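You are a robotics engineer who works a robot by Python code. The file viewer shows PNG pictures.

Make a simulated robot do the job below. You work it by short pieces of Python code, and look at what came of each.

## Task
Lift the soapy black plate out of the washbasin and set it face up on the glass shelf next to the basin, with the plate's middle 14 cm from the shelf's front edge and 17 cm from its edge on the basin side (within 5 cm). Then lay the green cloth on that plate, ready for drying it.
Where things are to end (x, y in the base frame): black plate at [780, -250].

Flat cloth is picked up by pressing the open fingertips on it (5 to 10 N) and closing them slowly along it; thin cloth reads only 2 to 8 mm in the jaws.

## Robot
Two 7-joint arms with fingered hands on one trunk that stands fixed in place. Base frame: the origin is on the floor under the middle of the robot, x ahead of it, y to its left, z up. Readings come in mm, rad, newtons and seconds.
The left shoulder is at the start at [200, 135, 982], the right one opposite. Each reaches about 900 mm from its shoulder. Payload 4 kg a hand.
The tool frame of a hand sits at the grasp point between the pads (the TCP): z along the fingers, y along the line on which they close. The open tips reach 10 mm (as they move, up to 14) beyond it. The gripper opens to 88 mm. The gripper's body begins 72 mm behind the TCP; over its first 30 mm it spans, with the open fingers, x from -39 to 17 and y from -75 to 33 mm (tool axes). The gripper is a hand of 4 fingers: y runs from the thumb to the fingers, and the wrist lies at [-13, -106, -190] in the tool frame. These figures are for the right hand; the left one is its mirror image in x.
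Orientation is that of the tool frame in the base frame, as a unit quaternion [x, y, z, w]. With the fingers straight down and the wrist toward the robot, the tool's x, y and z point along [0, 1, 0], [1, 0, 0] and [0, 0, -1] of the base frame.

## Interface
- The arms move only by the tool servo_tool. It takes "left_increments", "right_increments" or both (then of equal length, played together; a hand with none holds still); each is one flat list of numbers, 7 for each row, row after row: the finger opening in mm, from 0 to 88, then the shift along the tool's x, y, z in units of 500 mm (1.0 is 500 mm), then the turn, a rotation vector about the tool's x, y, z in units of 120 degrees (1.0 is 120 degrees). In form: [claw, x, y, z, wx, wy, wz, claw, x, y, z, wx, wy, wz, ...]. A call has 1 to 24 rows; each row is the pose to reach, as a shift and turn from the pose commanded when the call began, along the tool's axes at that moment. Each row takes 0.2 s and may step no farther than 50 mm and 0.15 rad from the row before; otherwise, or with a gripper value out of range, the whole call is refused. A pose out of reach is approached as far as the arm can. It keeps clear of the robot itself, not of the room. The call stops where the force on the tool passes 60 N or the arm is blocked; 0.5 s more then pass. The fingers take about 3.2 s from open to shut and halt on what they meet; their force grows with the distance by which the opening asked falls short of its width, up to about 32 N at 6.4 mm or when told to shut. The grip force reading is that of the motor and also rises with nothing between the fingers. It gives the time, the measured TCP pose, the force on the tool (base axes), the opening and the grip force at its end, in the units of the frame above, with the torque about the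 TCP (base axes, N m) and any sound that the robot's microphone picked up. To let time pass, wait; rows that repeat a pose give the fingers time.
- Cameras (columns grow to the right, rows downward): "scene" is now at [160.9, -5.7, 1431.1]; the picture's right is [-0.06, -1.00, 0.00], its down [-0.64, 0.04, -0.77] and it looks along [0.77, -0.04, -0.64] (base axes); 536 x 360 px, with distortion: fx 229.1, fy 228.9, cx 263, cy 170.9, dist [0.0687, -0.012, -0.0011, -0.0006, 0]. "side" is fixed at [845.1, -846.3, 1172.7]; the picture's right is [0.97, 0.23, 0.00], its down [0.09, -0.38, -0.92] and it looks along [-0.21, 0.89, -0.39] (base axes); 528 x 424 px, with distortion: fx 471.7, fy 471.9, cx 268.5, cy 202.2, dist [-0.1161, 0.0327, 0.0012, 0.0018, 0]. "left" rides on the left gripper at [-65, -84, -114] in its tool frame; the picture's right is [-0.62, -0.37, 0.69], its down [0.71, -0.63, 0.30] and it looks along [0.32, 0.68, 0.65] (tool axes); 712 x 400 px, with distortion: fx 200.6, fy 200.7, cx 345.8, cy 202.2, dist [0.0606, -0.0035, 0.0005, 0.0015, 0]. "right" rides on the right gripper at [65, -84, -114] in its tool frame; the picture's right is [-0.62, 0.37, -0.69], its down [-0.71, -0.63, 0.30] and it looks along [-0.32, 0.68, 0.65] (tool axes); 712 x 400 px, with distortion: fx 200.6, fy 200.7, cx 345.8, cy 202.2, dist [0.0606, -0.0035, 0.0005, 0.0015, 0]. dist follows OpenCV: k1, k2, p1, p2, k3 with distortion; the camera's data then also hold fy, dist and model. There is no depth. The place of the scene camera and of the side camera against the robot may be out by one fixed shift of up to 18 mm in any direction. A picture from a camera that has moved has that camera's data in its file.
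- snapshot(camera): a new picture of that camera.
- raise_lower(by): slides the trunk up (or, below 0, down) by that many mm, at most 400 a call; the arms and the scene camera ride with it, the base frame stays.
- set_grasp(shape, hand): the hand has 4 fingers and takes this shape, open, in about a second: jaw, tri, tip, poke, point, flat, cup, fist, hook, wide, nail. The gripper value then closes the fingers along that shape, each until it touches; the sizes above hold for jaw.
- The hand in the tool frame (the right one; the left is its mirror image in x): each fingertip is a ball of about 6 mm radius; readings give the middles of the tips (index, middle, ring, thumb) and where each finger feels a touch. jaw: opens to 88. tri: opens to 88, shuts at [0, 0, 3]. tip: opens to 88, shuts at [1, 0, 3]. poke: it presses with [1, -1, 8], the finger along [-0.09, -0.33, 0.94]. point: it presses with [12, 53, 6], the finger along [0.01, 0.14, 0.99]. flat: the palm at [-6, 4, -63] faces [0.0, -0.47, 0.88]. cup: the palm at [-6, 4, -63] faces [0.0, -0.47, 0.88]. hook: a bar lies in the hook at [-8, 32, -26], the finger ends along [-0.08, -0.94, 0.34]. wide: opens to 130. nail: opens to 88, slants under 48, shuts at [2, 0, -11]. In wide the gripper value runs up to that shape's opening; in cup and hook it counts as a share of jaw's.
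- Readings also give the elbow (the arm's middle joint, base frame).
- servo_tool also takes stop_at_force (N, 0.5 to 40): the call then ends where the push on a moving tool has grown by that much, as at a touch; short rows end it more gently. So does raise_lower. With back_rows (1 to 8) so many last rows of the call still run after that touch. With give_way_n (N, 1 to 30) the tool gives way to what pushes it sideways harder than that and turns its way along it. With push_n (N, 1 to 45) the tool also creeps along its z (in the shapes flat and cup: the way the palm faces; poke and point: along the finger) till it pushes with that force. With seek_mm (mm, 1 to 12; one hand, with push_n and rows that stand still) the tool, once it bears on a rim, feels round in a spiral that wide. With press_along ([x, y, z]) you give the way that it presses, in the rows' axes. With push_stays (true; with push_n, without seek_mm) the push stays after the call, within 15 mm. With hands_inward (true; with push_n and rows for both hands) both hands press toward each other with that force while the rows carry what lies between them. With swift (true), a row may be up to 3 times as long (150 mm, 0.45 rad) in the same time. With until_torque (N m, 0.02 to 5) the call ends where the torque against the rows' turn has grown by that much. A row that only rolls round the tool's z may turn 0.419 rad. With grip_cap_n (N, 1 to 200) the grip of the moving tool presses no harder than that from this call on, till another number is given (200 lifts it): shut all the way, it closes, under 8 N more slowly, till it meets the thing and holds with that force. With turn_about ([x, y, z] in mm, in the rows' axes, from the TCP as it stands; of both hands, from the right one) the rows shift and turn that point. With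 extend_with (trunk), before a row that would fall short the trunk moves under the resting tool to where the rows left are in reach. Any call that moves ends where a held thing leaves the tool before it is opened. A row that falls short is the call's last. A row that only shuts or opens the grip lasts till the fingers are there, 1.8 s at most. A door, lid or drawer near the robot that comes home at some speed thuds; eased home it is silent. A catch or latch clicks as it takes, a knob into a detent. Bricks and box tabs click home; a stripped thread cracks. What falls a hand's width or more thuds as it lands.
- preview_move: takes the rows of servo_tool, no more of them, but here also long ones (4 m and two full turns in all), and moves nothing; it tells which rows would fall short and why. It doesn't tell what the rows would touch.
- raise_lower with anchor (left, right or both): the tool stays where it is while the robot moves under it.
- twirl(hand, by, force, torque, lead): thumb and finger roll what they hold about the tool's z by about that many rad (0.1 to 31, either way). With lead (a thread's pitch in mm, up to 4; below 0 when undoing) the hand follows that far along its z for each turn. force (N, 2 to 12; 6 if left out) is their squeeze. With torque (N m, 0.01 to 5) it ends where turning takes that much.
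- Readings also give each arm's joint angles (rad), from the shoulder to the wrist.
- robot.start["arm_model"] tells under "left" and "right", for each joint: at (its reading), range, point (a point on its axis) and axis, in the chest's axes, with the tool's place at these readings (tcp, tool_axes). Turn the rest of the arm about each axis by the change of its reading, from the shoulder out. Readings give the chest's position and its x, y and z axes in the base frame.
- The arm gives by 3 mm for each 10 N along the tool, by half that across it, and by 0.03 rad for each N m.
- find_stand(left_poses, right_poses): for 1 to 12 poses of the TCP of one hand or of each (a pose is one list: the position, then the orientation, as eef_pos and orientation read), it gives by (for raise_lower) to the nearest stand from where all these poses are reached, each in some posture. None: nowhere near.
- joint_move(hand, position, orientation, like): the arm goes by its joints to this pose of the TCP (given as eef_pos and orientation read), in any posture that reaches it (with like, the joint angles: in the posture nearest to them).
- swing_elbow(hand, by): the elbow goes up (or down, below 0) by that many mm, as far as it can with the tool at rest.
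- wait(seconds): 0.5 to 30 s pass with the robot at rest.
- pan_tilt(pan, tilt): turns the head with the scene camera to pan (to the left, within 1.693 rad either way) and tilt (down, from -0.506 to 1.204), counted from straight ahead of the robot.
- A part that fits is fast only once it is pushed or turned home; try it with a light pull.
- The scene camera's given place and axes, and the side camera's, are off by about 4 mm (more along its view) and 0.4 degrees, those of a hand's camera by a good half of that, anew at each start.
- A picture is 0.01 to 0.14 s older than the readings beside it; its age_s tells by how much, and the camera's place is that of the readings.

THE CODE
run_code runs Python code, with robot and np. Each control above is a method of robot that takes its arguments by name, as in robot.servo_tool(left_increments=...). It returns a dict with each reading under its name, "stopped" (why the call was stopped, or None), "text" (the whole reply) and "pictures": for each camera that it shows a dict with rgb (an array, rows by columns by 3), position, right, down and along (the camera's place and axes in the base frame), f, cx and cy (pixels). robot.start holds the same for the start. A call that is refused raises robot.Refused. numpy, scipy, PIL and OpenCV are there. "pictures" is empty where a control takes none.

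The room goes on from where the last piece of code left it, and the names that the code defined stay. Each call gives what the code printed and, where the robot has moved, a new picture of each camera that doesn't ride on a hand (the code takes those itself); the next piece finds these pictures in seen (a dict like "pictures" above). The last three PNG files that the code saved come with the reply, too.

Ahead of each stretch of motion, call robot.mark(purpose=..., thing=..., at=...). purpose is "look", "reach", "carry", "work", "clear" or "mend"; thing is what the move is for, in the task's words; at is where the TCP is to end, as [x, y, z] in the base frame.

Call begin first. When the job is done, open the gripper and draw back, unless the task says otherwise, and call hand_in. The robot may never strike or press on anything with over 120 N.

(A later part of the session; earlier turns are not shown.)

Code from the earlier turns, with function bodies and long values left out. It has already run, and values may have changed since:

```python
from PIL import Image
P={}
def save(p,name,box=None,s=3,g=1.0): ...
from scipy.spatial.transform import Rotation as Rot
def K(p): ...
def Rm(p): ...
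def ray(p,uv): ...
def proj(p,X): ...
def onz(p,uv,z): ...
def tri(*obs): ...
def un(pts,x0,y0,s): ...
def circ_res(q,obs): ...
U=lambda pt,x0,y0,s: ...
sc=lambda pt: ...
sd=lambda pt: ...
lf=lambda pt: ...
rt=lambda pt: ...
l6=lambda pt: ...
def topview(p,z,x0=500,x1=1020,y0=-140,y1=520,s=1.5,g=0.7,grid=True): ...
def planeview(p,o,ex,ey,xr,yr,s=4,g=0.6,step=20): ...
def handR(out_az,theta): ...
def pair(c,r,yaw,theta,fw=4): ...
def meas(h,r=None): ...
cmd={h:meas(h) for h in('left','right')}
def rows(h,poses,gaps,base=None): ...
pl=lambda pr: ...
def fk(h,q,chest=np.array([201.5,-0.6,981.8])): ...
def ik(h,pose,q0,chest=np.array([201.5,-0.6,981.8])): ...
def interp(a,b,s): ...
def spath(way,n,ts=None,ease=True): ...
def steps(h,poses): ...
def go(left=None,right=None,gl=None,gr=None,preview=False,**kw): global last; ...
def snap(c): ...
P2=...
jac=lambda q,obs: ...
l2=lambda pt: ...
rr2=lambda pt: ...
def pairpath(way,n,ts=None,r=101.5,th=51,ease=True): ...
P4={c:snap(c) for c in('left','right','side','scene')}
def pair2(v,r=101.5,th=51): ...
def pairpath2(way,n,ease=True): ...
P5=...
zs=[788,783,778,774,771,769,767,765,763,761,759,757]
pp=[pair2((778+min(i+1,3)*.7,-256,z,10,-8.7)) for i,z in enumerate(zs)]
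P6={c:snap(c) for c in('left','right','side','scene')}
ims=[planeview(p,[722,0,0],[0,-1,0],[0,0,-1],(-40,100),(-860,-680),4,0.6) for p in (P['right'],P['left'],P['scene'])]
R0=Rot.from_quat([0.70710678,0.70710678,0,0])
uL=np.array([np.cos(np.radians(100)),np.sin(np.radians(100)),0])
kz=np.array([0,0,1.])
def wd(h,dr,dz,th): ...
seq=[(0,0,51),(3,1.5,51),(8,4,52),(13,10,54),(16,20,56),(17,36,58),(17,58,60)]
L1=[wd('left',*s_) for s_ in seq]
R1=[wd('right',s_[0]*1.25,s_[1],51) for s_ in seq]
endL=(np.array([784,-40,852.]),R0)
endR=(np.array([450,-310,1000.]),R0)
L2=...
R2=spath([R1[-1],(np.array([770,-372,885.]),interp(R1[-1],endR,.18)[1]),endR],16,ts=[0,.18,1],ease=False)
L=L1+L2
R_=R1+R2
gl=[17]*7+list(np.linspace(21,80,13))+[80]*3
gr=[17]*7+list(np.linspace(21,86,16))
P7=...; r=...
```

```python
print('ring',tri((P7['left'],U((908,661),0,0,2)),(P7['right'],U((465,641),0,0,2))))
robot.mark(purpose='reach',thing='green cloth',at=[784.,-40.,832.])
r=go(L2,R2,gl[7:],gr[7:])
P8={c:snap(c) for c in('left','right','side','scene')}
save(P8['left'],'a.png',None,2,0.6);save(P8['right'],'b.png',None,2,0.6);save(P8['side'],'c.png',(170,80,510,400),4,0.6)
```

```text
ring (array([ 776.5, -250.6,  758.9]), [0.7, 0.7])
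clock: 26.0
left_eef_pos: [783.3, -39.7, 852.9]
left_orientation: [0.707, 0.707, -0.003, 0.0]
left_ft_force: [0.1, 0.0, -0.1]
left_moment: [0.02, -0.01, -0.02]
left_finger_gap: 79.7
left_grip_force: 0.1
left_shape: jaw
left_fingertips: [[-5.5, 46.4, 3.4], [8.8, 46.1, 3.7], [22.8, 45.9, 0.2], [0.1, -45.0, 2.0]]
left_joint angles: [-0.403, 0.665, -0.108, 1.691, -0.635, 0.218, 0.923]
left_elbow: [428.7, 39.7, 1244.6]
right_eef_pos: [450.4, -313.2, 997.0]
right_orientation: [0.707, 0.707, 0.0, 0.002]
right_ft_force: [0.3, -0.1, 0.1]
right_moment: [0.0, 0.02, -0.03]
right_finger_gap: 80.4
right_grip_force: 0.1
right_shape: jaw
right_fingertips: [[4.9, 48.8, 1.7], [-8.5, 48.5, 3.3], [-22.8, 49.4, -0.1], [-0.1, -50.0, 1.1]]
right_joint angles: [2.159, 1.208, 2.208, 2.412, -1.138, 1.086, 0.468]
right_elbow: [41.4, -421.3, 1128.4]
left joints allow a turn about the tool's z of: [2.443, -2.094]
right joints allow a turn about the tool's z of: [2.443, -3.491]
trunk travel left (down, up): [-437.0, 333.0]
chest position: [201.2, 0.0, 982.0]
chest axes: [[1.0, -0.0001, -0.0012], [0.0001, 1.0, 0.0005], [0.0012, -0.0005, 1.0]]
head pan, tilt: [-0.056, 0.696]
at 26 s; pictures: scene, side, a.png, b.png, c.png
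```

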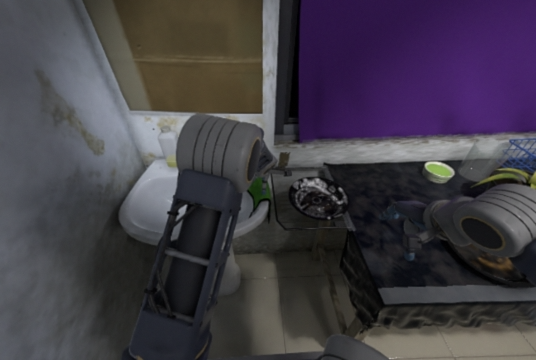

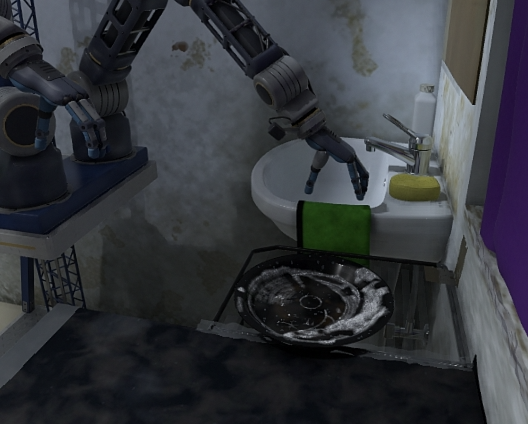

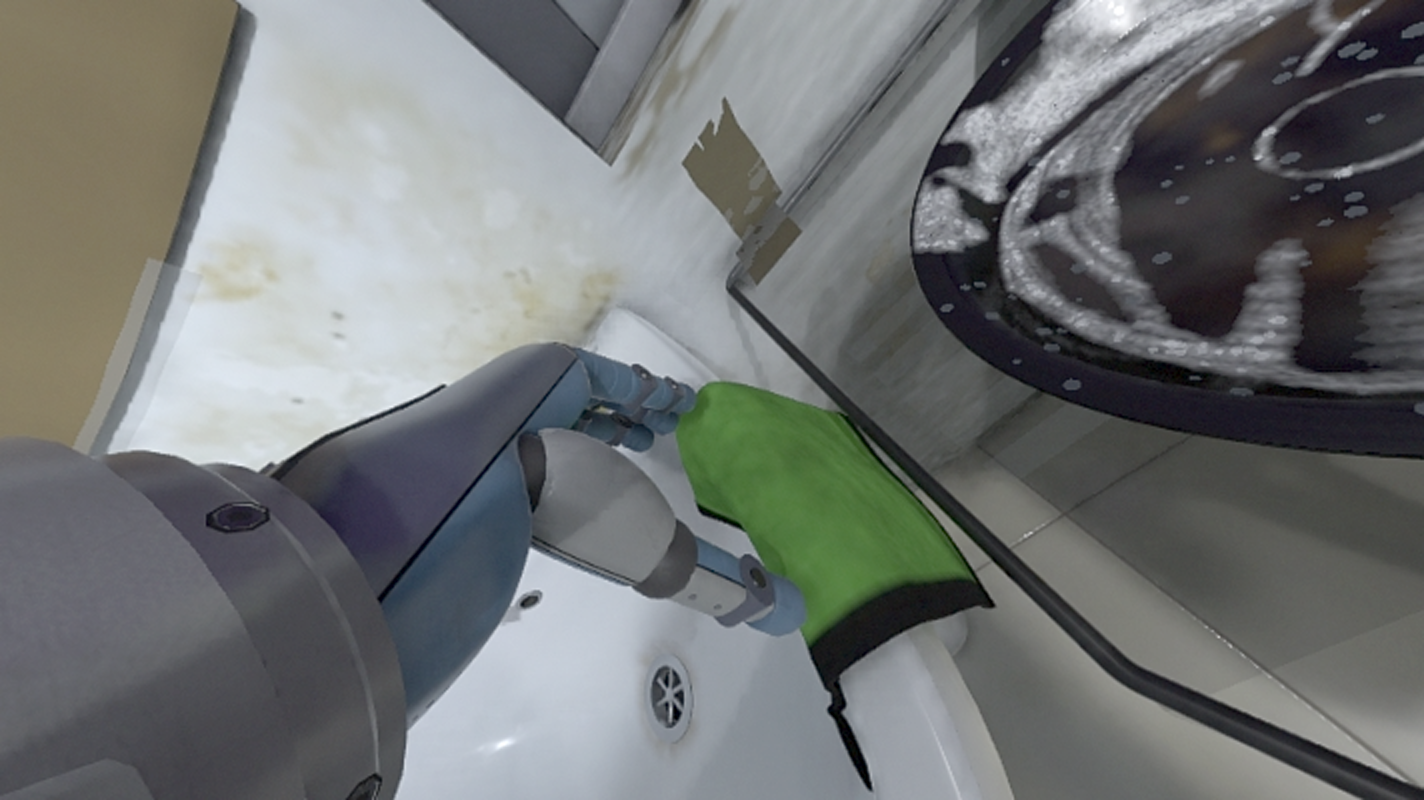

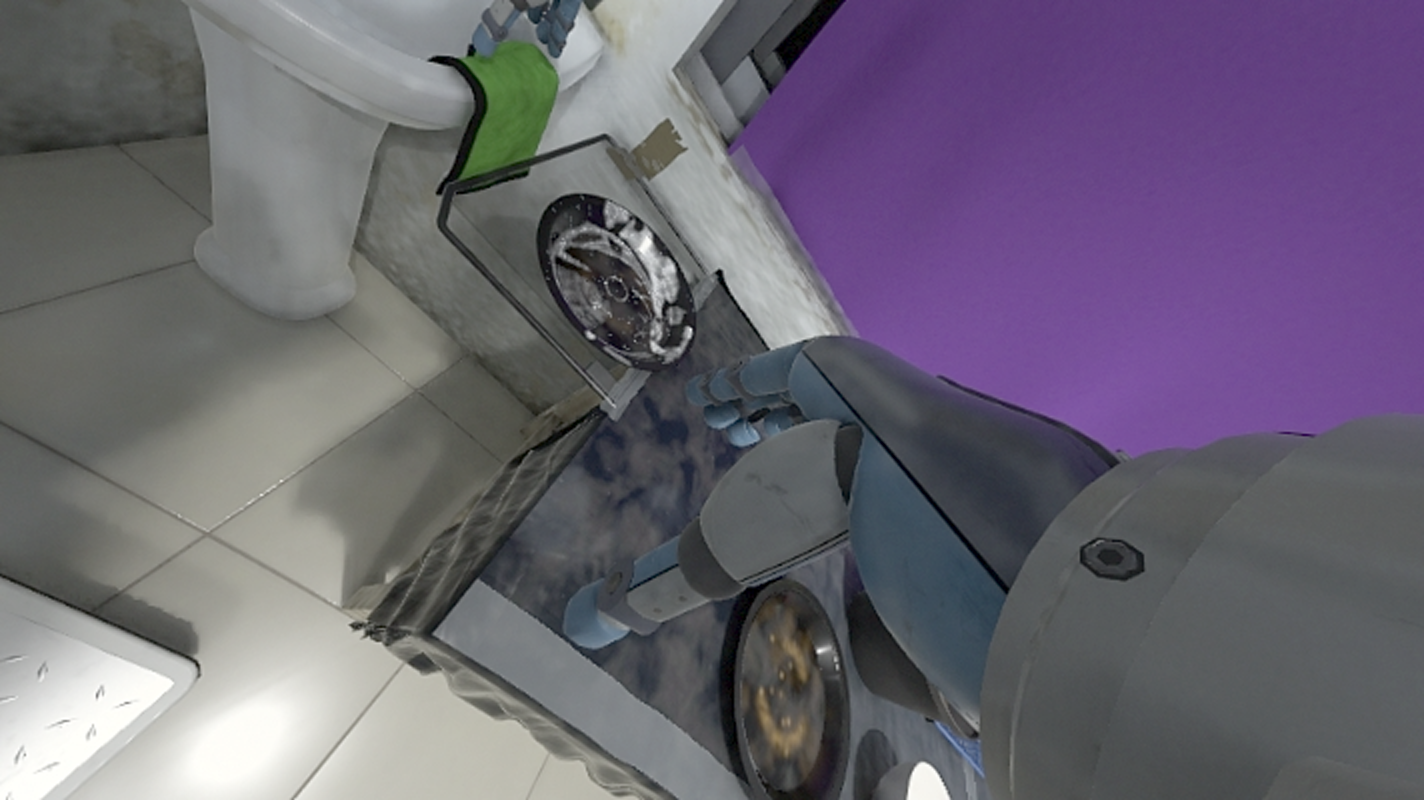

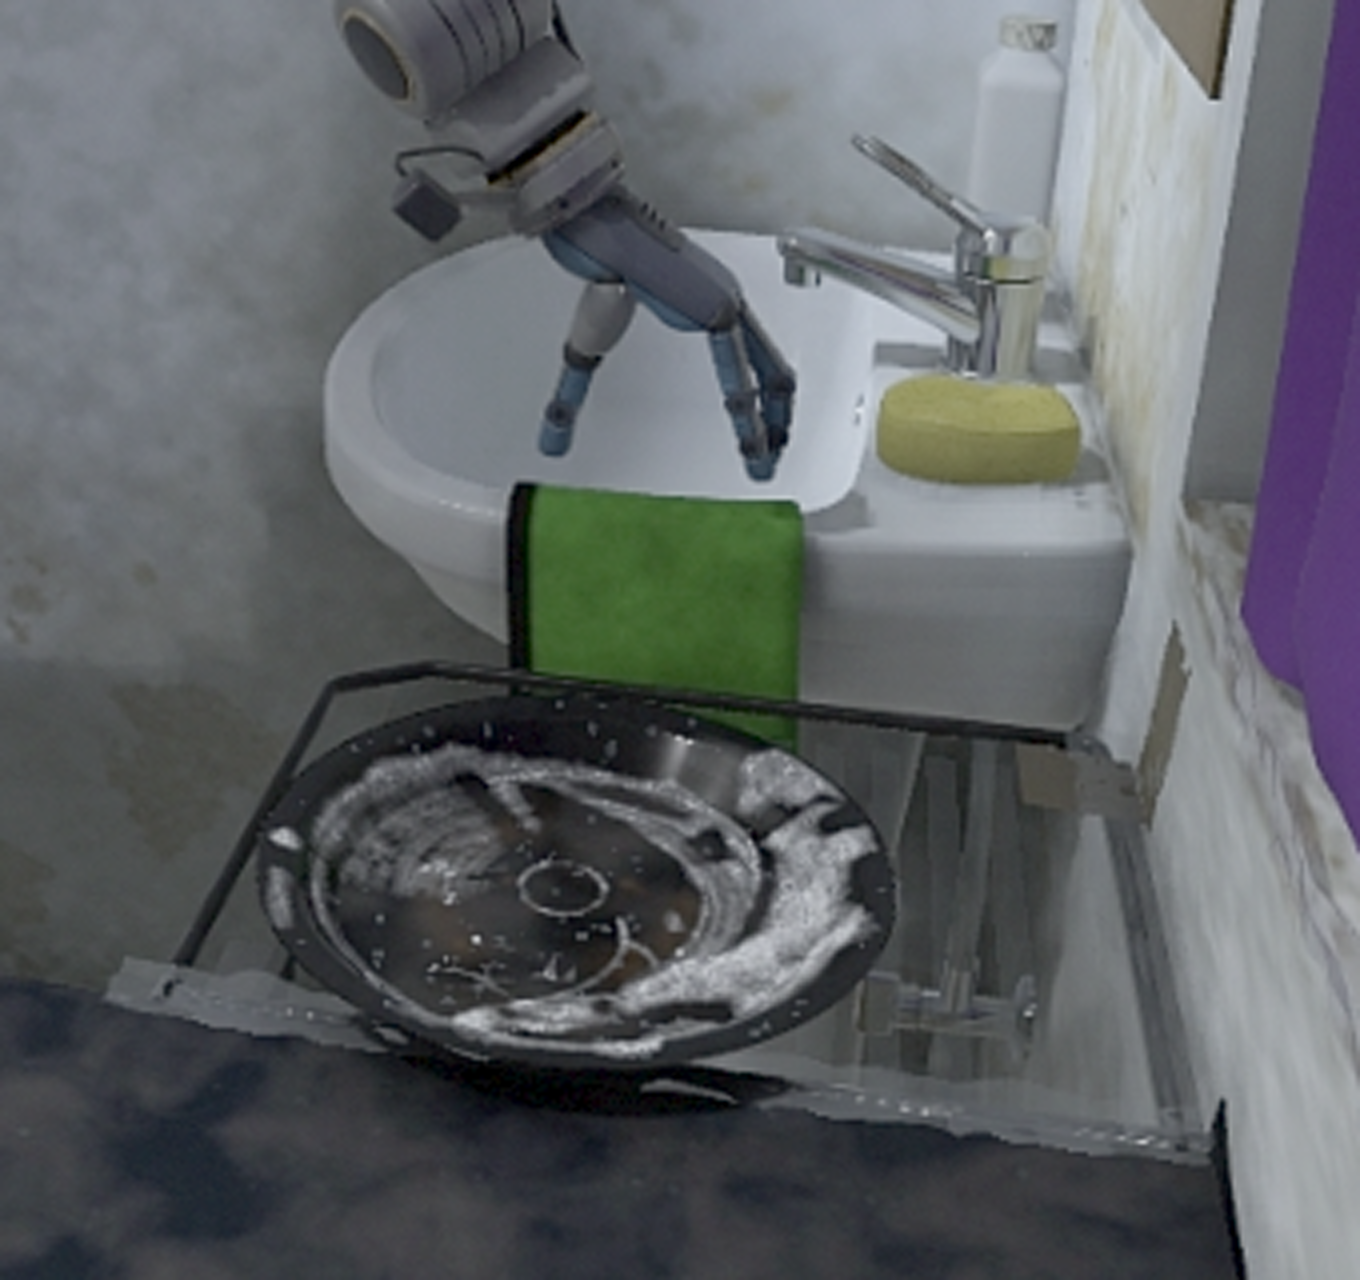

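```python
Rc=Rot.from_euler('y',-0.8,degrees=True)*R0
L=[(np.array([784,-41,z]),Rc) for z in (847,842,838,835,833,831,829,827,825)]
r=go(L,None,80,stop_at_force=4)
P9={c:snap(c) for c in('left','right','side')}
save(P9['left'],'a.png',(240,140,540,400),4,0.6);save(P9['side'],'c.png',(260,130,420,290),7,0.6)
```

```text
clock: 28.0
left_eef_pos: [783.1, -41.2, 832.7]
left_orientation: [0.707, 0.707, 0.003, 0.006]
left_ft_force: [0.2, -0.2, 1.6]
left_moment: [0.02, 0.03, -0.02]
left_finger_gap: 79.6
left_grip_force: 0.0
left_shape: jaw
left_fingertips: [[-5.5, 46.4, 3.4], [8.8, 46.1, 3.7], [22.8, 45.9, 0.2], [0.5, -46.4, 2.4]]
left_joint angles: [-0.468, 0.703, -0.195, 1.71, -0.646, 0.141, 0.974]
left_elbow: [434.3, 23.1, 1232.6]
right_eef_pos: [449.3, -312.1, 996.4]
right_orientation: [0.707, 0.707, 0.001, 0.002]
right_ft_force: [0.4, 0.2, -1.1]
right_moment: [-0.02, -0.01, 0.01]
right_finger_gap: 80.4
right_grip_force: 0.0
right_shape: jaw
right_fingertips: [[4.9, 48.8, 1.7], [-8.5, 48.5, 3.3], [-22.8, 49.4, -0.1], [-0.1, -50.0, 1.1]]
right_joint angles: [2.161, 1.206, 2.21, 2.414, -1.136, 1.086, 0.469]
right_elbow: [41.4, -421.3, 1128.4]
left joints allow a turn about the tool's z of: [2.443, -2.094]
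trunk travel left (down, up): [-437.0, 333.0]
chest position: [201.1, 0.0, 982.0]
chest axes: [[1.0, 0.0, -0.0012], [0.0, 1.0, 0.0005], [0.0012, -0.0005, 1.0]]
head pan, tilt: [-0.056, 0.696]
stopped in row 7 (left hand): the force on the tool changed by as much as was asked; the commanded pose now lies on the row's line, as far along as the tool got
at 28 s; pictures: scene, side, a.png, c.png
```

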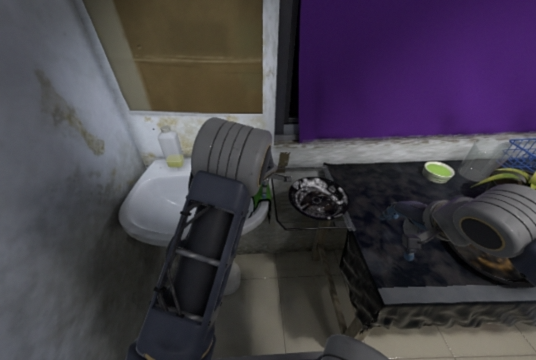

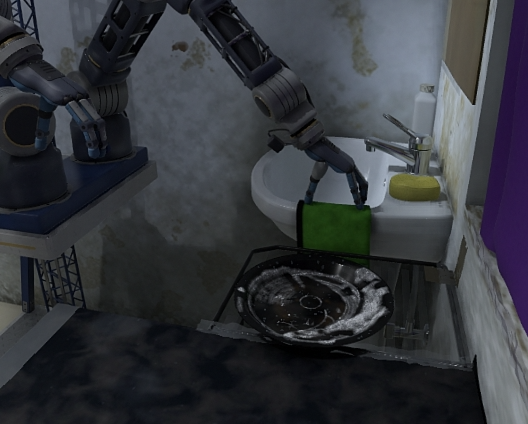

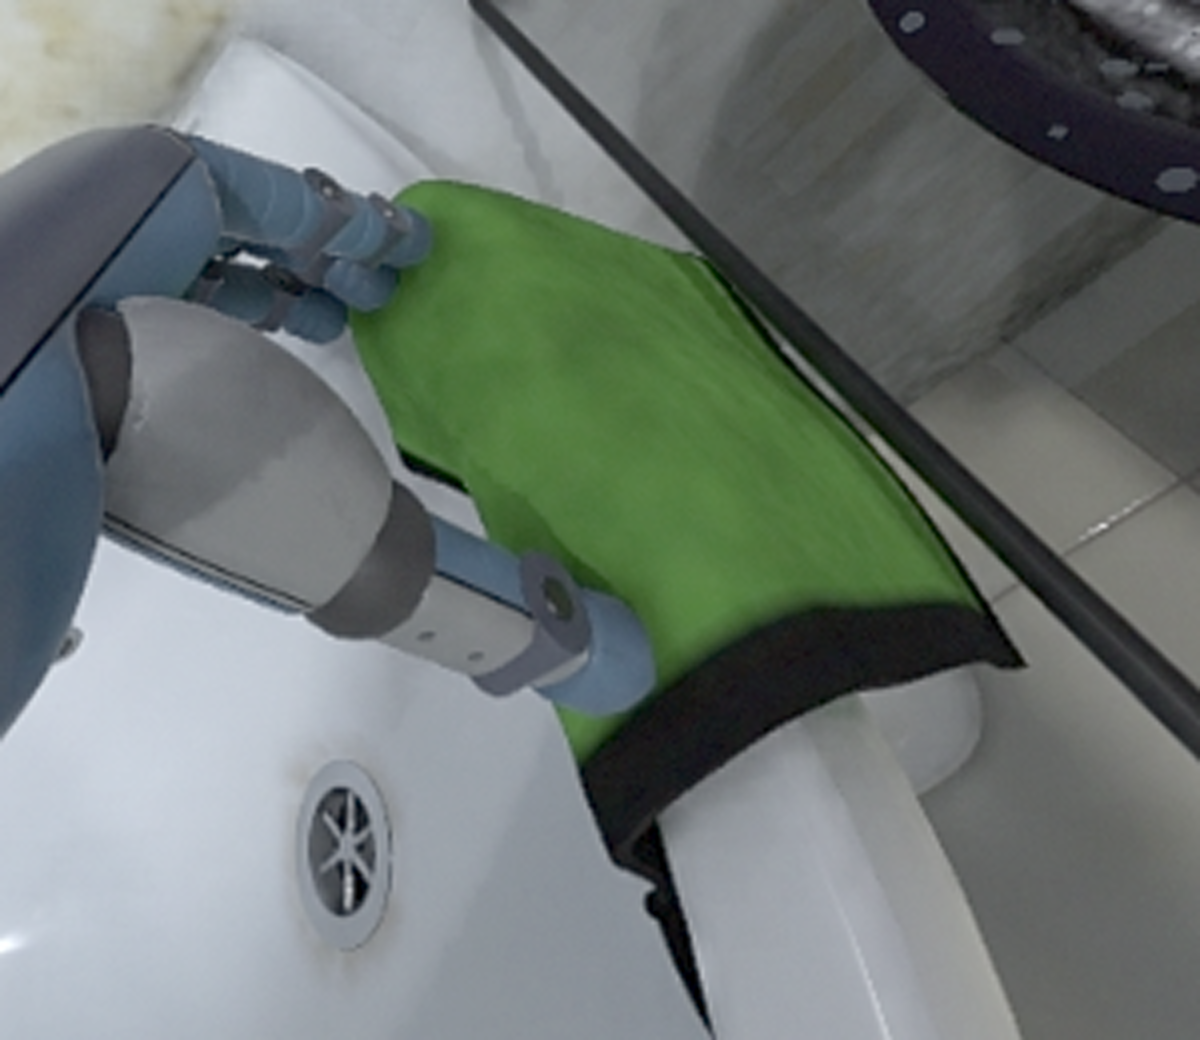

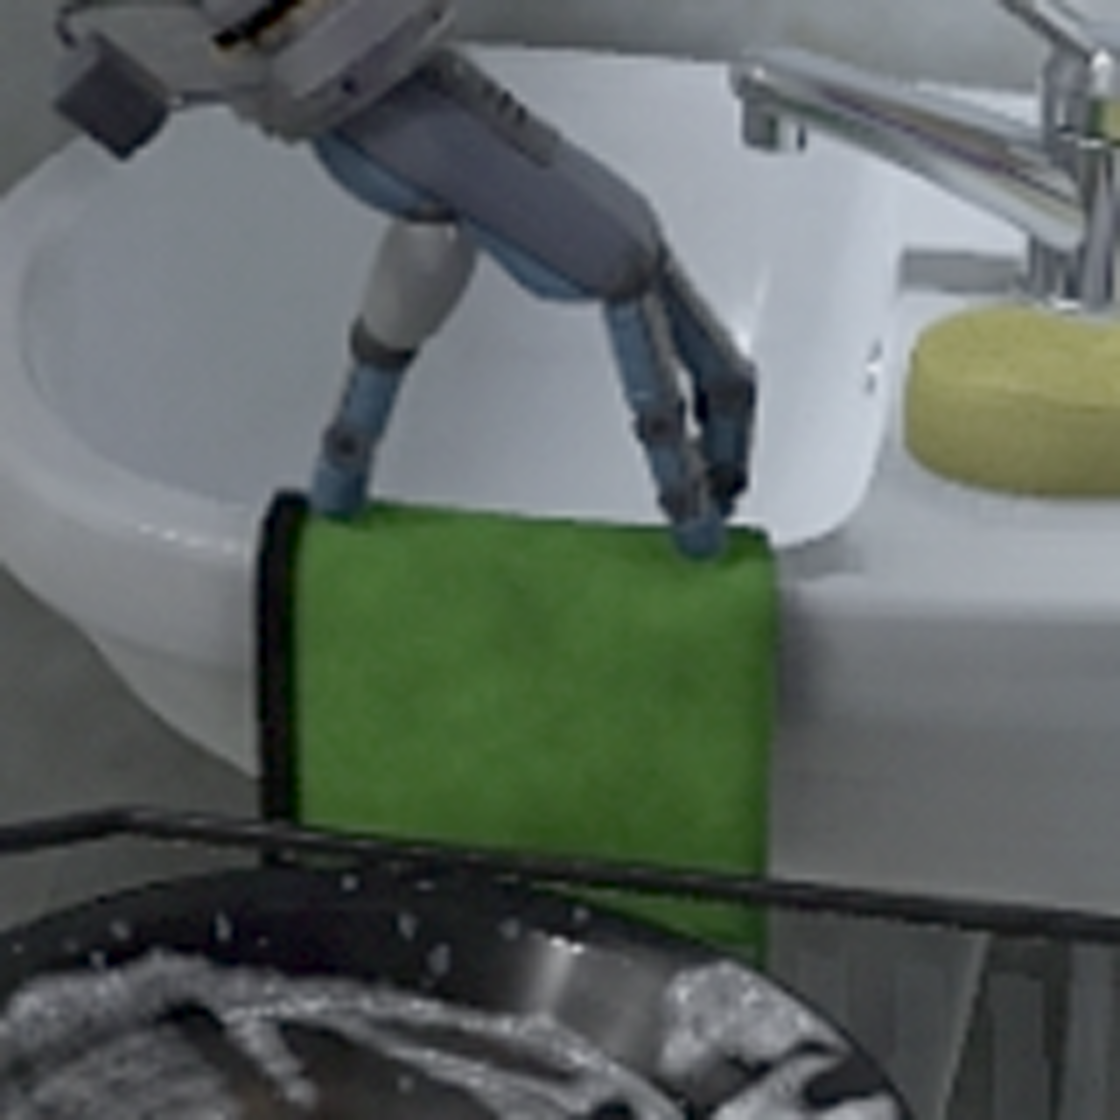

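```python
g=[80]*5+list(np.linspace(75,0,17))+[0,0]
r=go([cmd['left']]*24,None,g,push_n=7,grip_cap_n=22)
P9={c:snap(c) for c in('left','right','side')}
save(P9['left'],'a.png',(240,140,540,400),4,0.6);save(P9['side'],'c.png',(260,130,420,290),7,0.6);save(P9['right'],'b.png',(170,0,370,150),6,0.6)
```

```text
clock: 39.2
left_eef_pos: [784.7, -40.0, 834.4]
left_orientation: [0.706, 0.708, 0.003, 0.008]
left_ft_force: [0.6, 0.7, 7.3]
left_mean force: [0.14, 0.32, 6.51]
left_moment: [0.04, 0.0, 0.01]
left_finger_gap: 14.0
left_grip_force: 21.4
left_shape: jaw
left_fingertips: [[-6.2, 15.6, 2.3], [9.1, 16.6, 2.4], [23.5, 8.7, 0.3], [-1.4, -8.5, 0.9]]
left_joint angles: [-0.475, 0.705, -0.208, 1.712, -0.644, 0.133, 0.977]
left_elbow: [435.1, 21.8, 1230.9]
right_eef_pos: [449.2, -312.1, 996.5]
right_orientation: [0.707, 0.707, 0.001, 0.002]
right_ft_force: [1.0, 0.6, -0.2]
right_mean force: [0.08, 0.08, 0.07]
right_moment: [-0.01, 0.04, -0.02]
right_finger_gap: 80.4
right_grip_force: 0.0
right_shape: jaw
right_fingertips: [[4.9, 48.8, 1.7], [-8.5, 48.5, 3.3], [-22.8, 49.4, -0.1], [-0.1, -50.0, 1.1]]
right_joint angles: [2.161, 1.206, 2.21, 2.414, -1.136, 1.086, 0.469]
right_elbow: [41.4, -421.3, 1128.4]
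left joints allow a turn about the tool's z of: [2.443, -2.094]
trunk travel left (down, up): [-437.0, 333.0]
chest position: [201.0, 0.0, 982.1]
chest axes: [[1.0, 0.0, -0.001], [0.0, 1.0, 0.0005], [0.001, -0.0005, 1.0]]
head pan, tilt: [-0.056, 0.696]
at 40 s; pictures: scene, side, a.png, c.png, b.png
```

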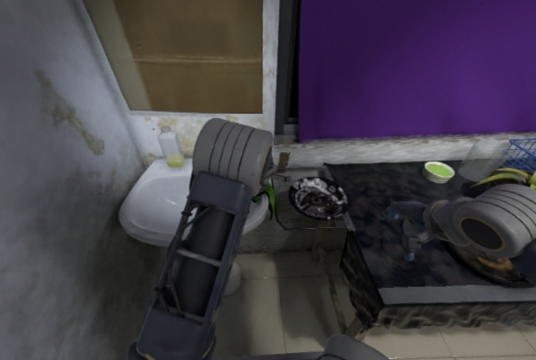

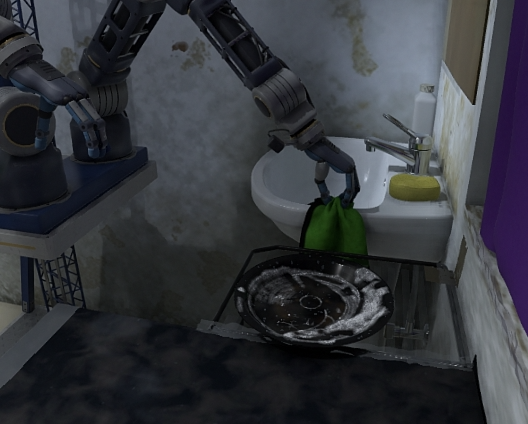

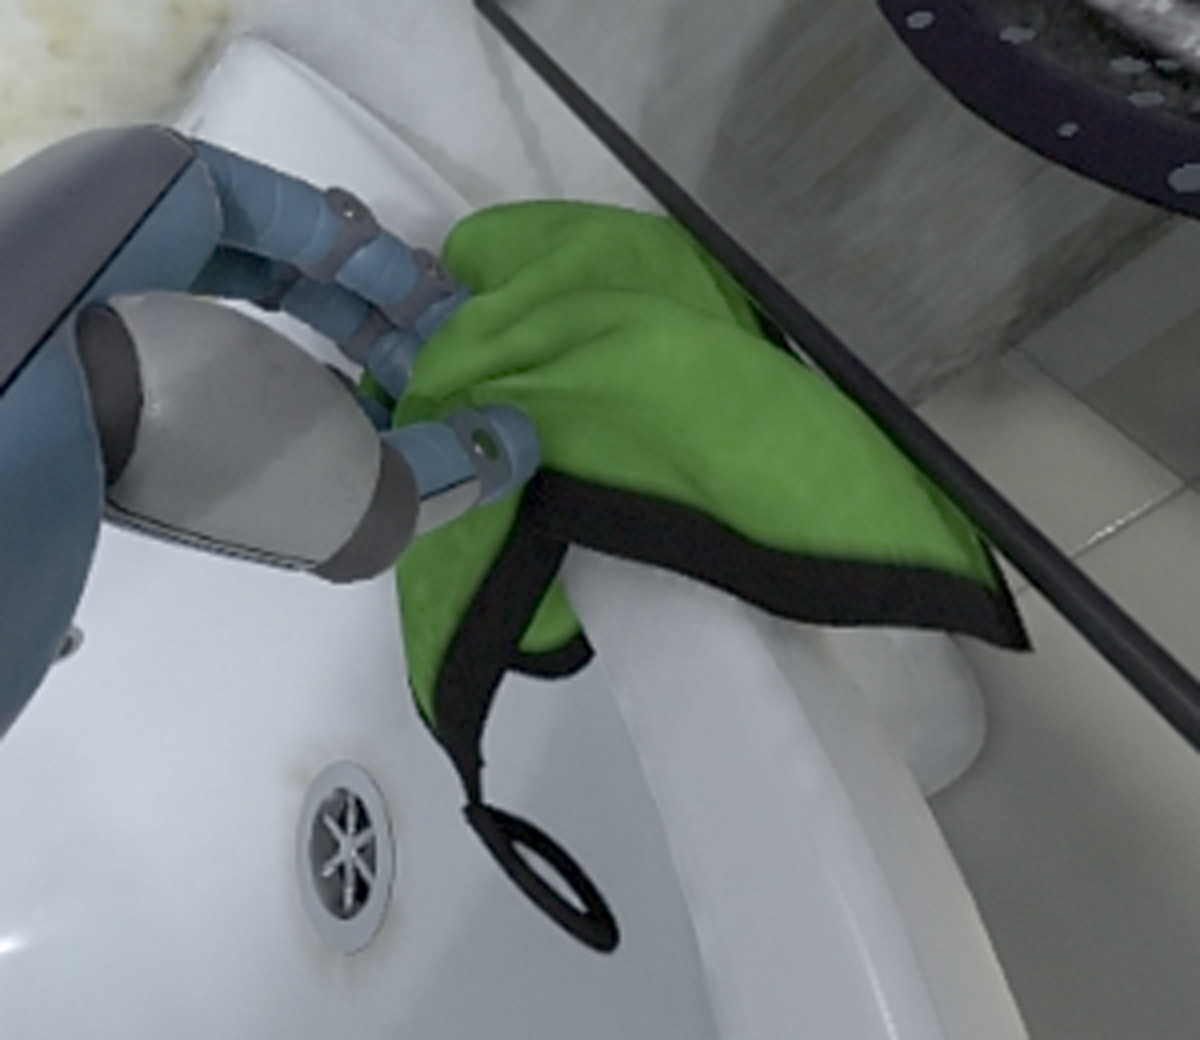

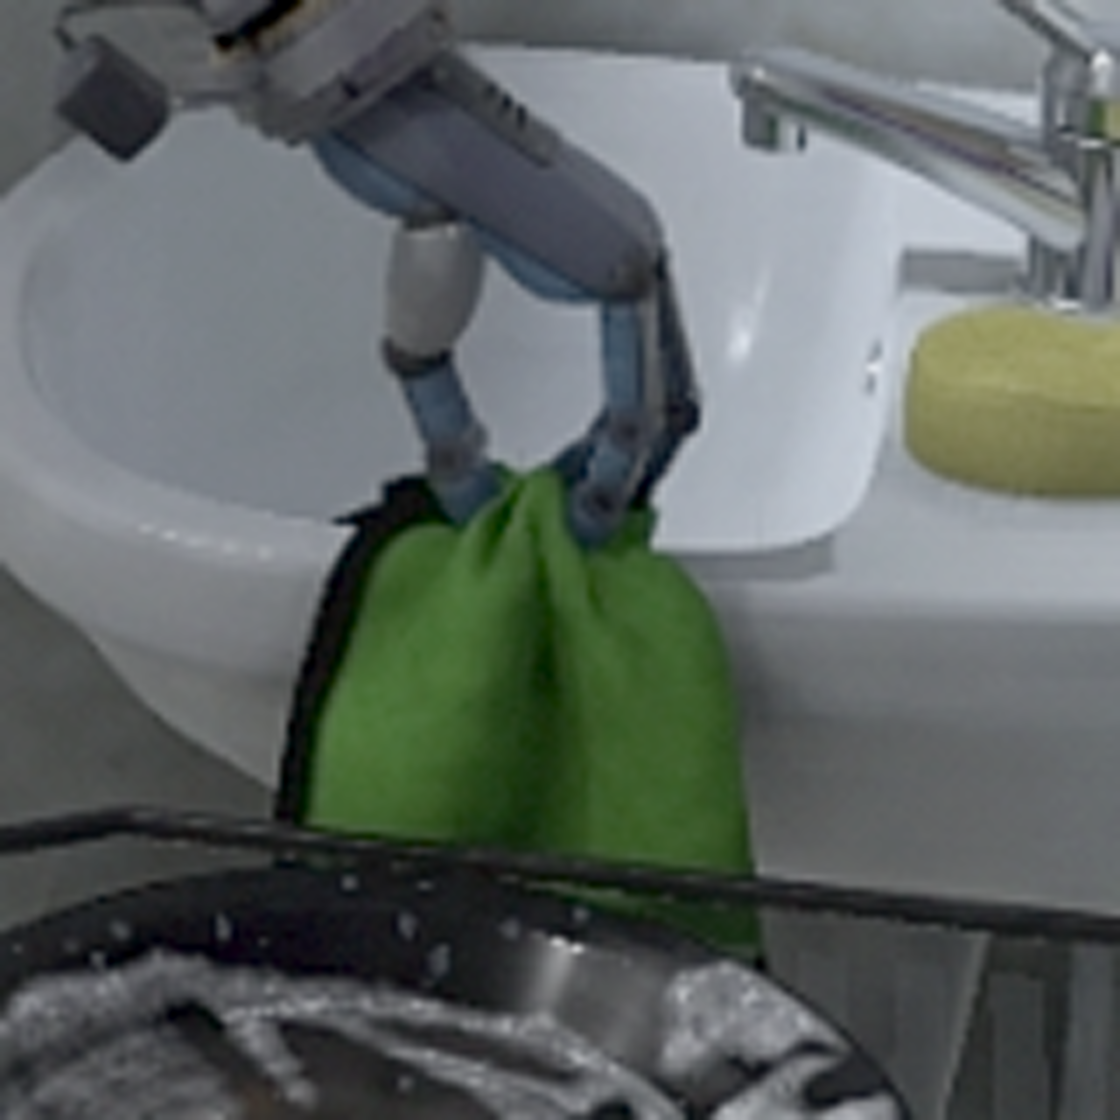

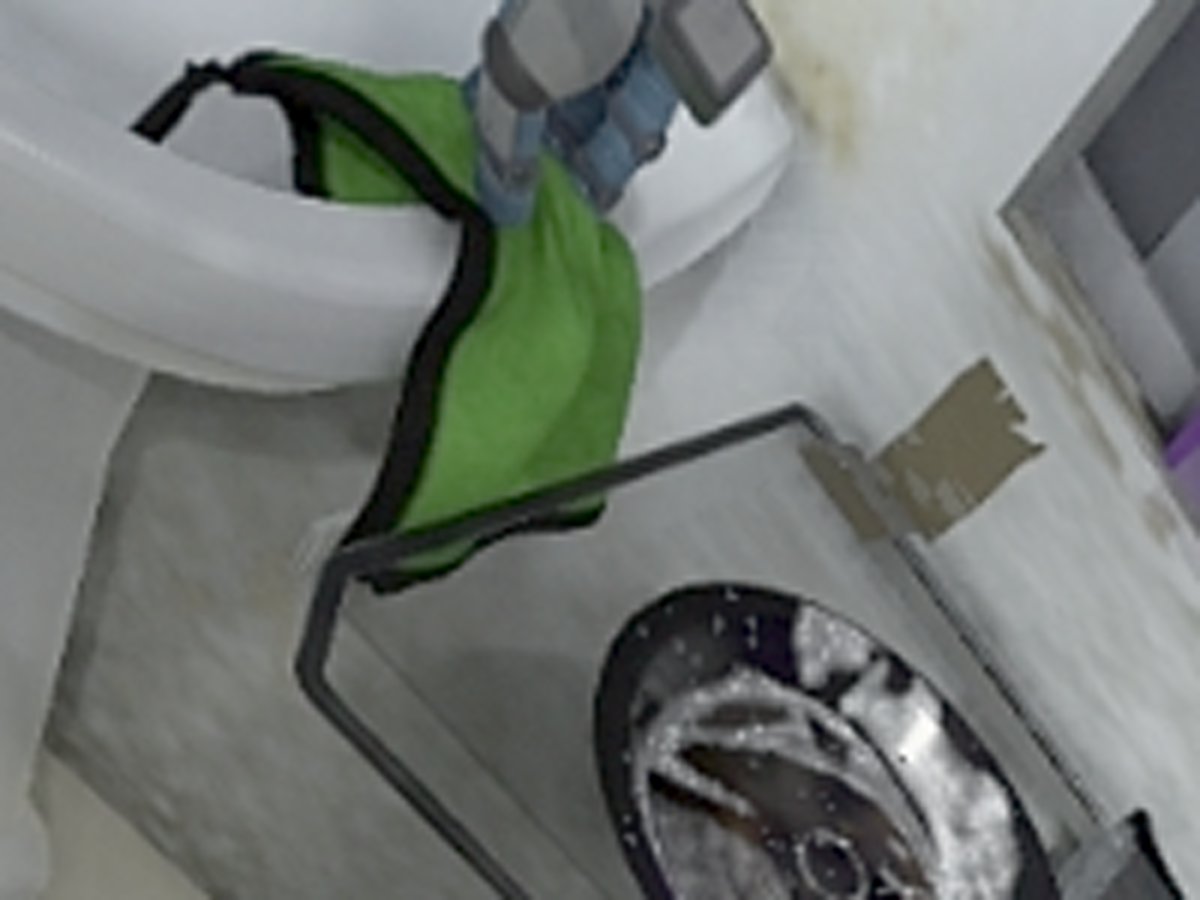

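```python
robot.mark(purpose='carry',thing='green cloth',at=[780.,-230.,785.])
L=spath([cmd['left'],(np.array([784,-43,890.]),R0),(np.array([782,-85,950.]),R0),(np.array([780,-180,968.]),R0),(np.array([778,-295,955.]),R0)],18)
r=go(L,None,0,preview=True)
if 'every row is in reach' in r['text']:
    r=go(L,None,0)
    P10={c:snap(c) for c in('left','right','side','scene')}
    save(P10['left'],'a.png',None,2,0.6);save(P10['side'],'c.png',(170,60,510,380),4,0.6);save(P10['right'],'b.png',(200,0,480,220),5,0.6)
```

```text
[(np.float64(27.2), 0.005)]
every row is in reach
left fingertips at the last pose, as now bent (base frame): [[791.0, -301.0, 945.0], [792.0, -287.0, 946.0], [785.0, -272.0, 949.0], [767.0, -297.0, 948.0]]
clock: 43.8
left_eef_pos: [776.3, -296.1, 947.6]
left_orientation: [0.708, 0.706, -0.002, -0.004]
left_ft_force: [-0.5, 0.7, 0.7]
left_moment: [0.02, 0.02, 0.01]
left_finger_gap: 10.8
left_grip_force: 22.5
left_shape: jaw
left_fingertips: [[-4.4, 14.0, 3.8], [8.6, 13.6, 4.0], [22.8, 7.6, 0.5], [-0.8, -10.8, 2.0]]
left_joint angles: [-0.726, 0.92, 0.005, 0.862, -0.529, 0.925, 0.955]
left_elbow: [430.8, -69.0, 1170.9]
right_eef_pos: [449.1, -312.3, 996.4]
right_orientation: [0.707, 0.707, 0.001, 0.002]
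right_ft_force: [0.3, 0.2, 0.4]
right_moment: [-0.02, -0.02, -0.01]
right_finger_gap: 80.4
right_grip_force: 0.1
right_shape: jaw
right_fingertips: [[4.9, 48.8, 1.7], [-8.5, 48.5, 3.3], [-22.8, 49.4, -0.1], [-0.1, -50.0, 1.1]]
right_joint angles: [2.161, 1.208, 2.21, 2.414, -1.136, 1.086, 0.468]
right_elbow: [41.4, -421.3, 1128.4]
left joints allow a turn about the tool's z of: [1.396, -0.349]
trunk travel left (down, up): [-437.0, 333.0]
chest position: [201.2, -0.2, 982.0]
chest axes: [[1.0, 0.0, -0.0012], [0.0, 1.0, 0.0007], [0.0012, -0.0007, 1.0]]
head pan, tilt: [-0.056, 0.696]
at 44 s; pictures: scene, side, a.png, c.png, b.png
```

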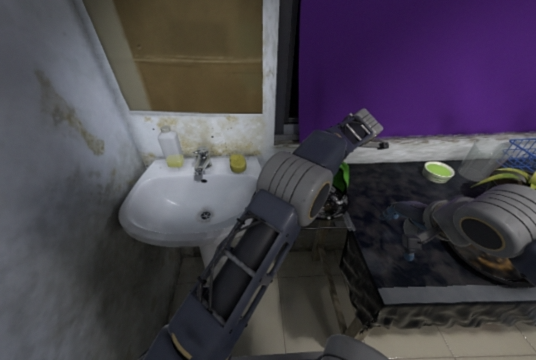

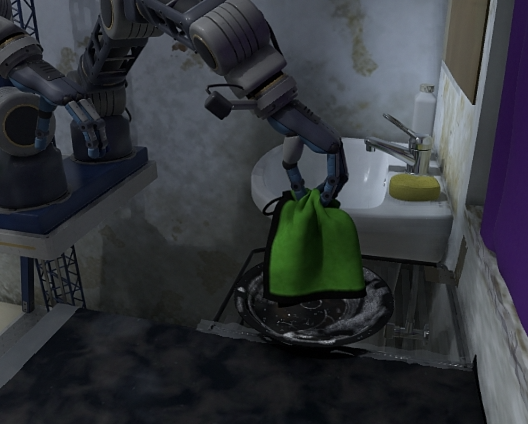

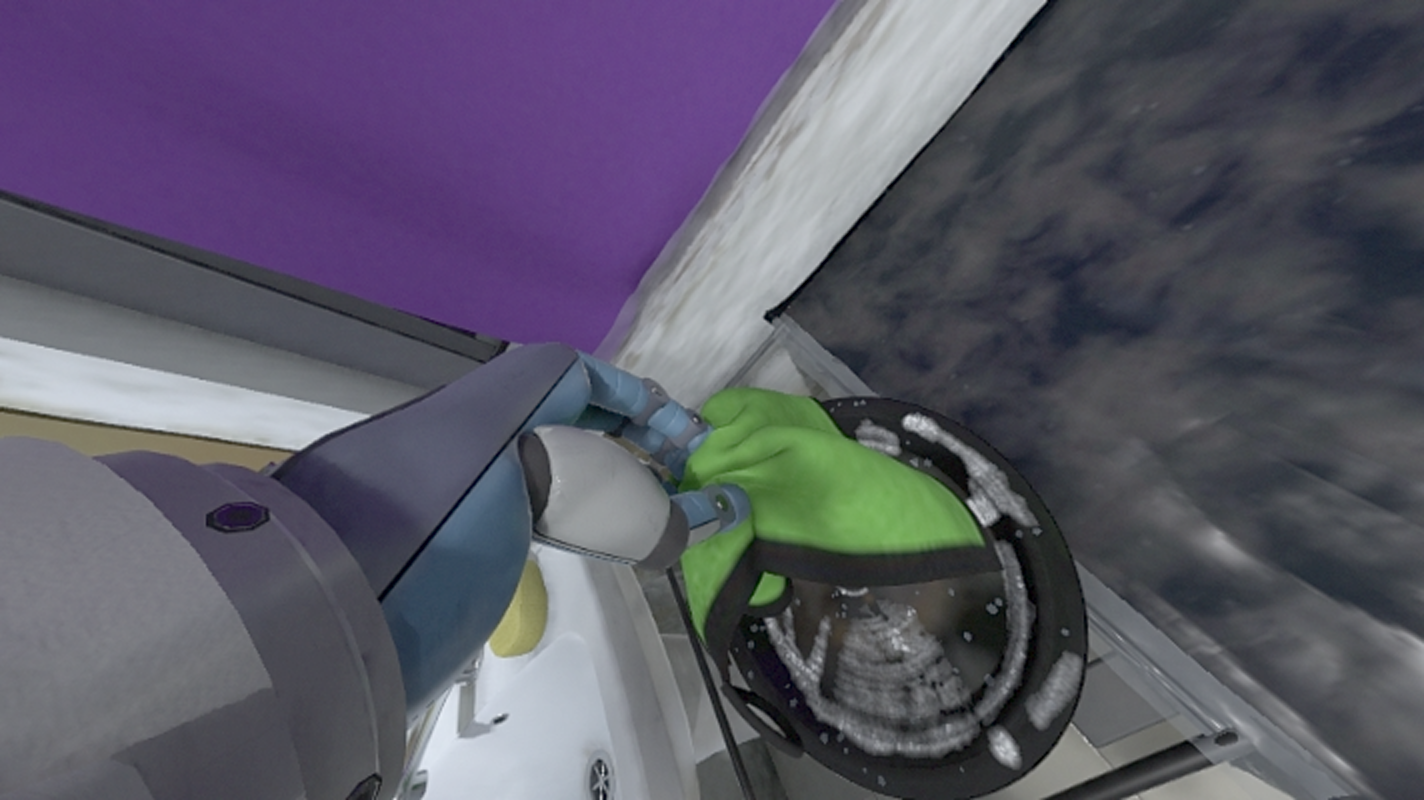

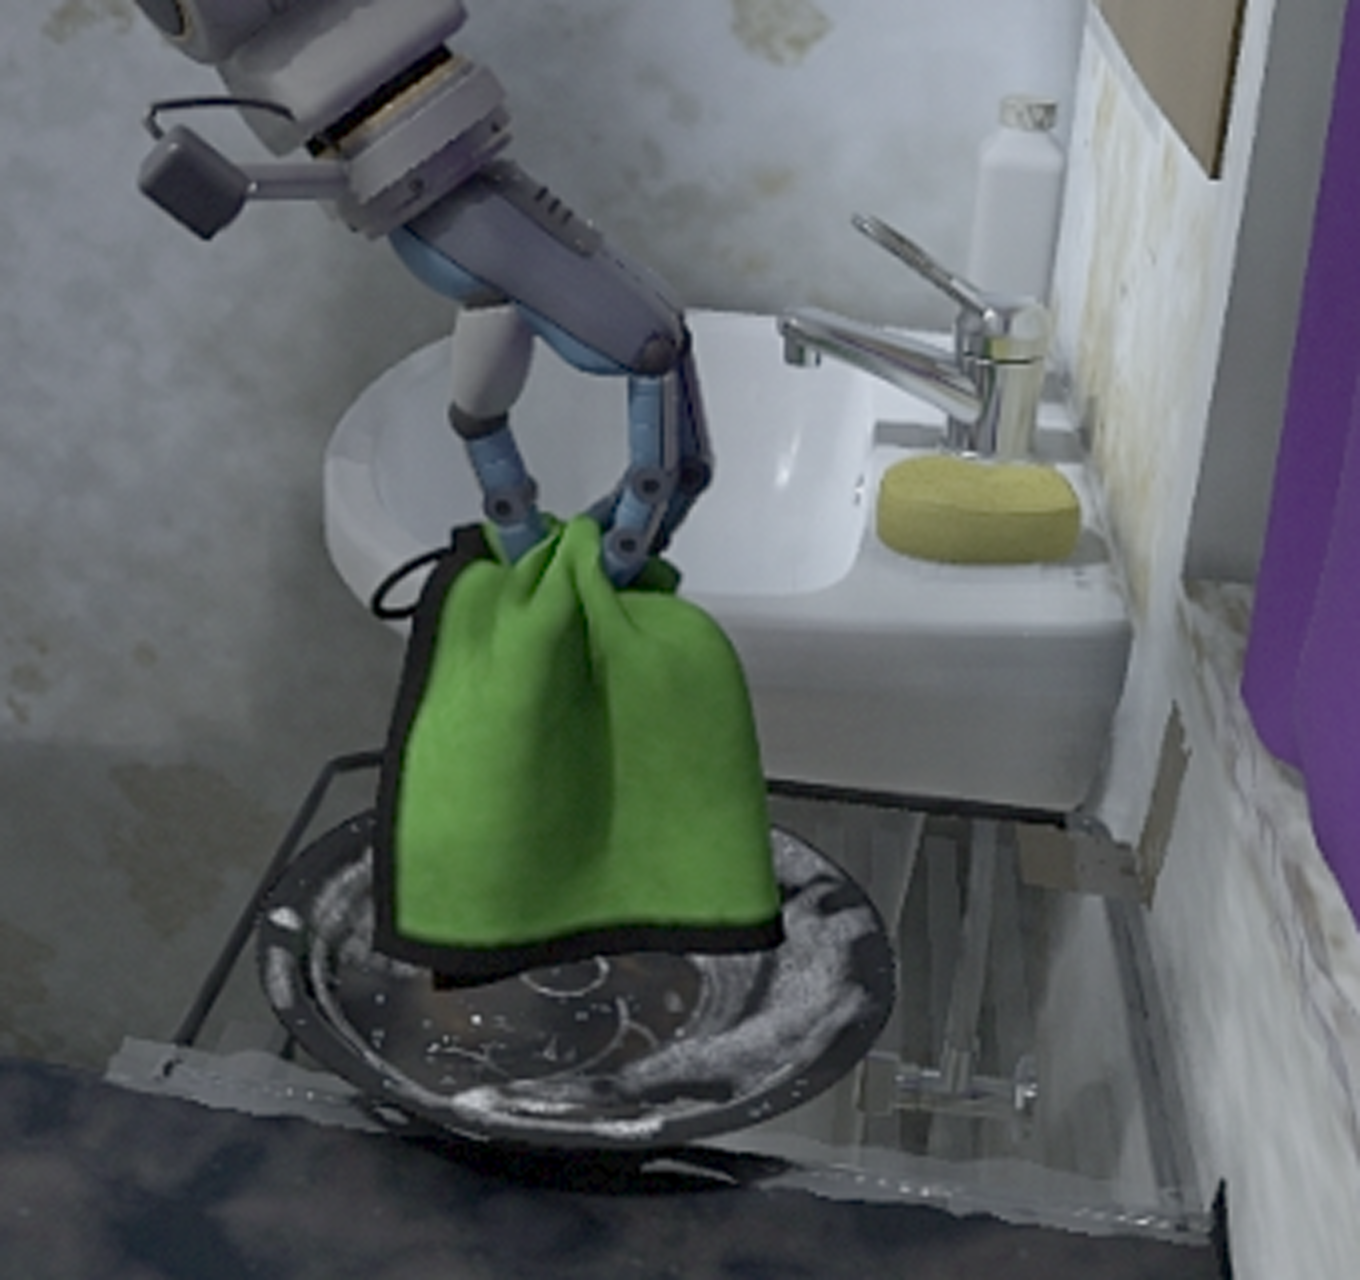

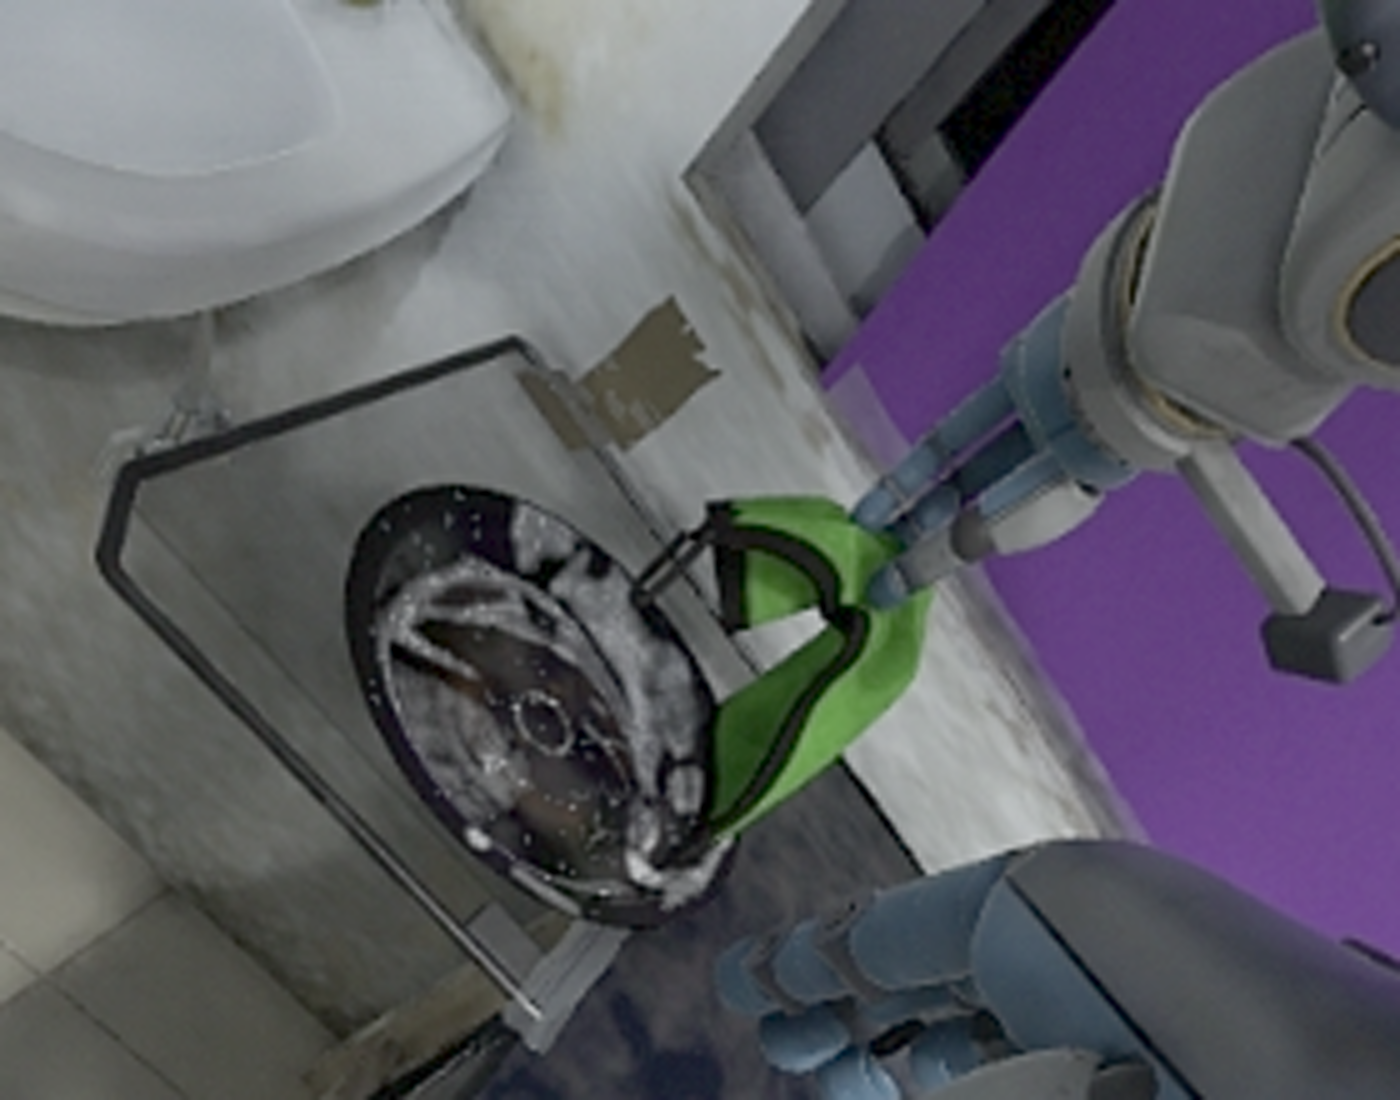

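```python
a=lambda pt:(P10['left'],U(pt,0,0,2)); b=lambda pt:(P10['side'],U(pt,170,60,4)); c_=lambda pt:(P10['right'],U(pt,200,0,5))
print('long front',tri(a((1003,568)),b((375,950)),c_((650,862))))
print('long back',tri(b((783,945)),c_((700,715))))
print('short front',tri(a((725,682)),b((455,545)),c_((700,535))))
print('short back',tri(a((790,590)),c_((728,630))))
print('loop',tri(a((803,755)),b((375,610)),c_((638,602))))
print(P10['left']['position'])
```

```text
long front (array([ 719.1, -328.1,  801.7]), [6.4, 4.8, 3.4])
long back (array([ 844.7, -294.9,  794.9]), [9.1, 9.1])
short front (array([ 725.6, -237.1,  915. ]), [4.4, 3.7, 1.9])
short back (array([ 748.8, -268.5,  886.5]), [0.4, 0.4])
loop (array([ 698.3, -240.8,  891.2]), [3.8, 4.9, 2.2])
[ 693.4 -360.6 1061.6]
at 44 s; pictures: none, as the robot has not moved
```

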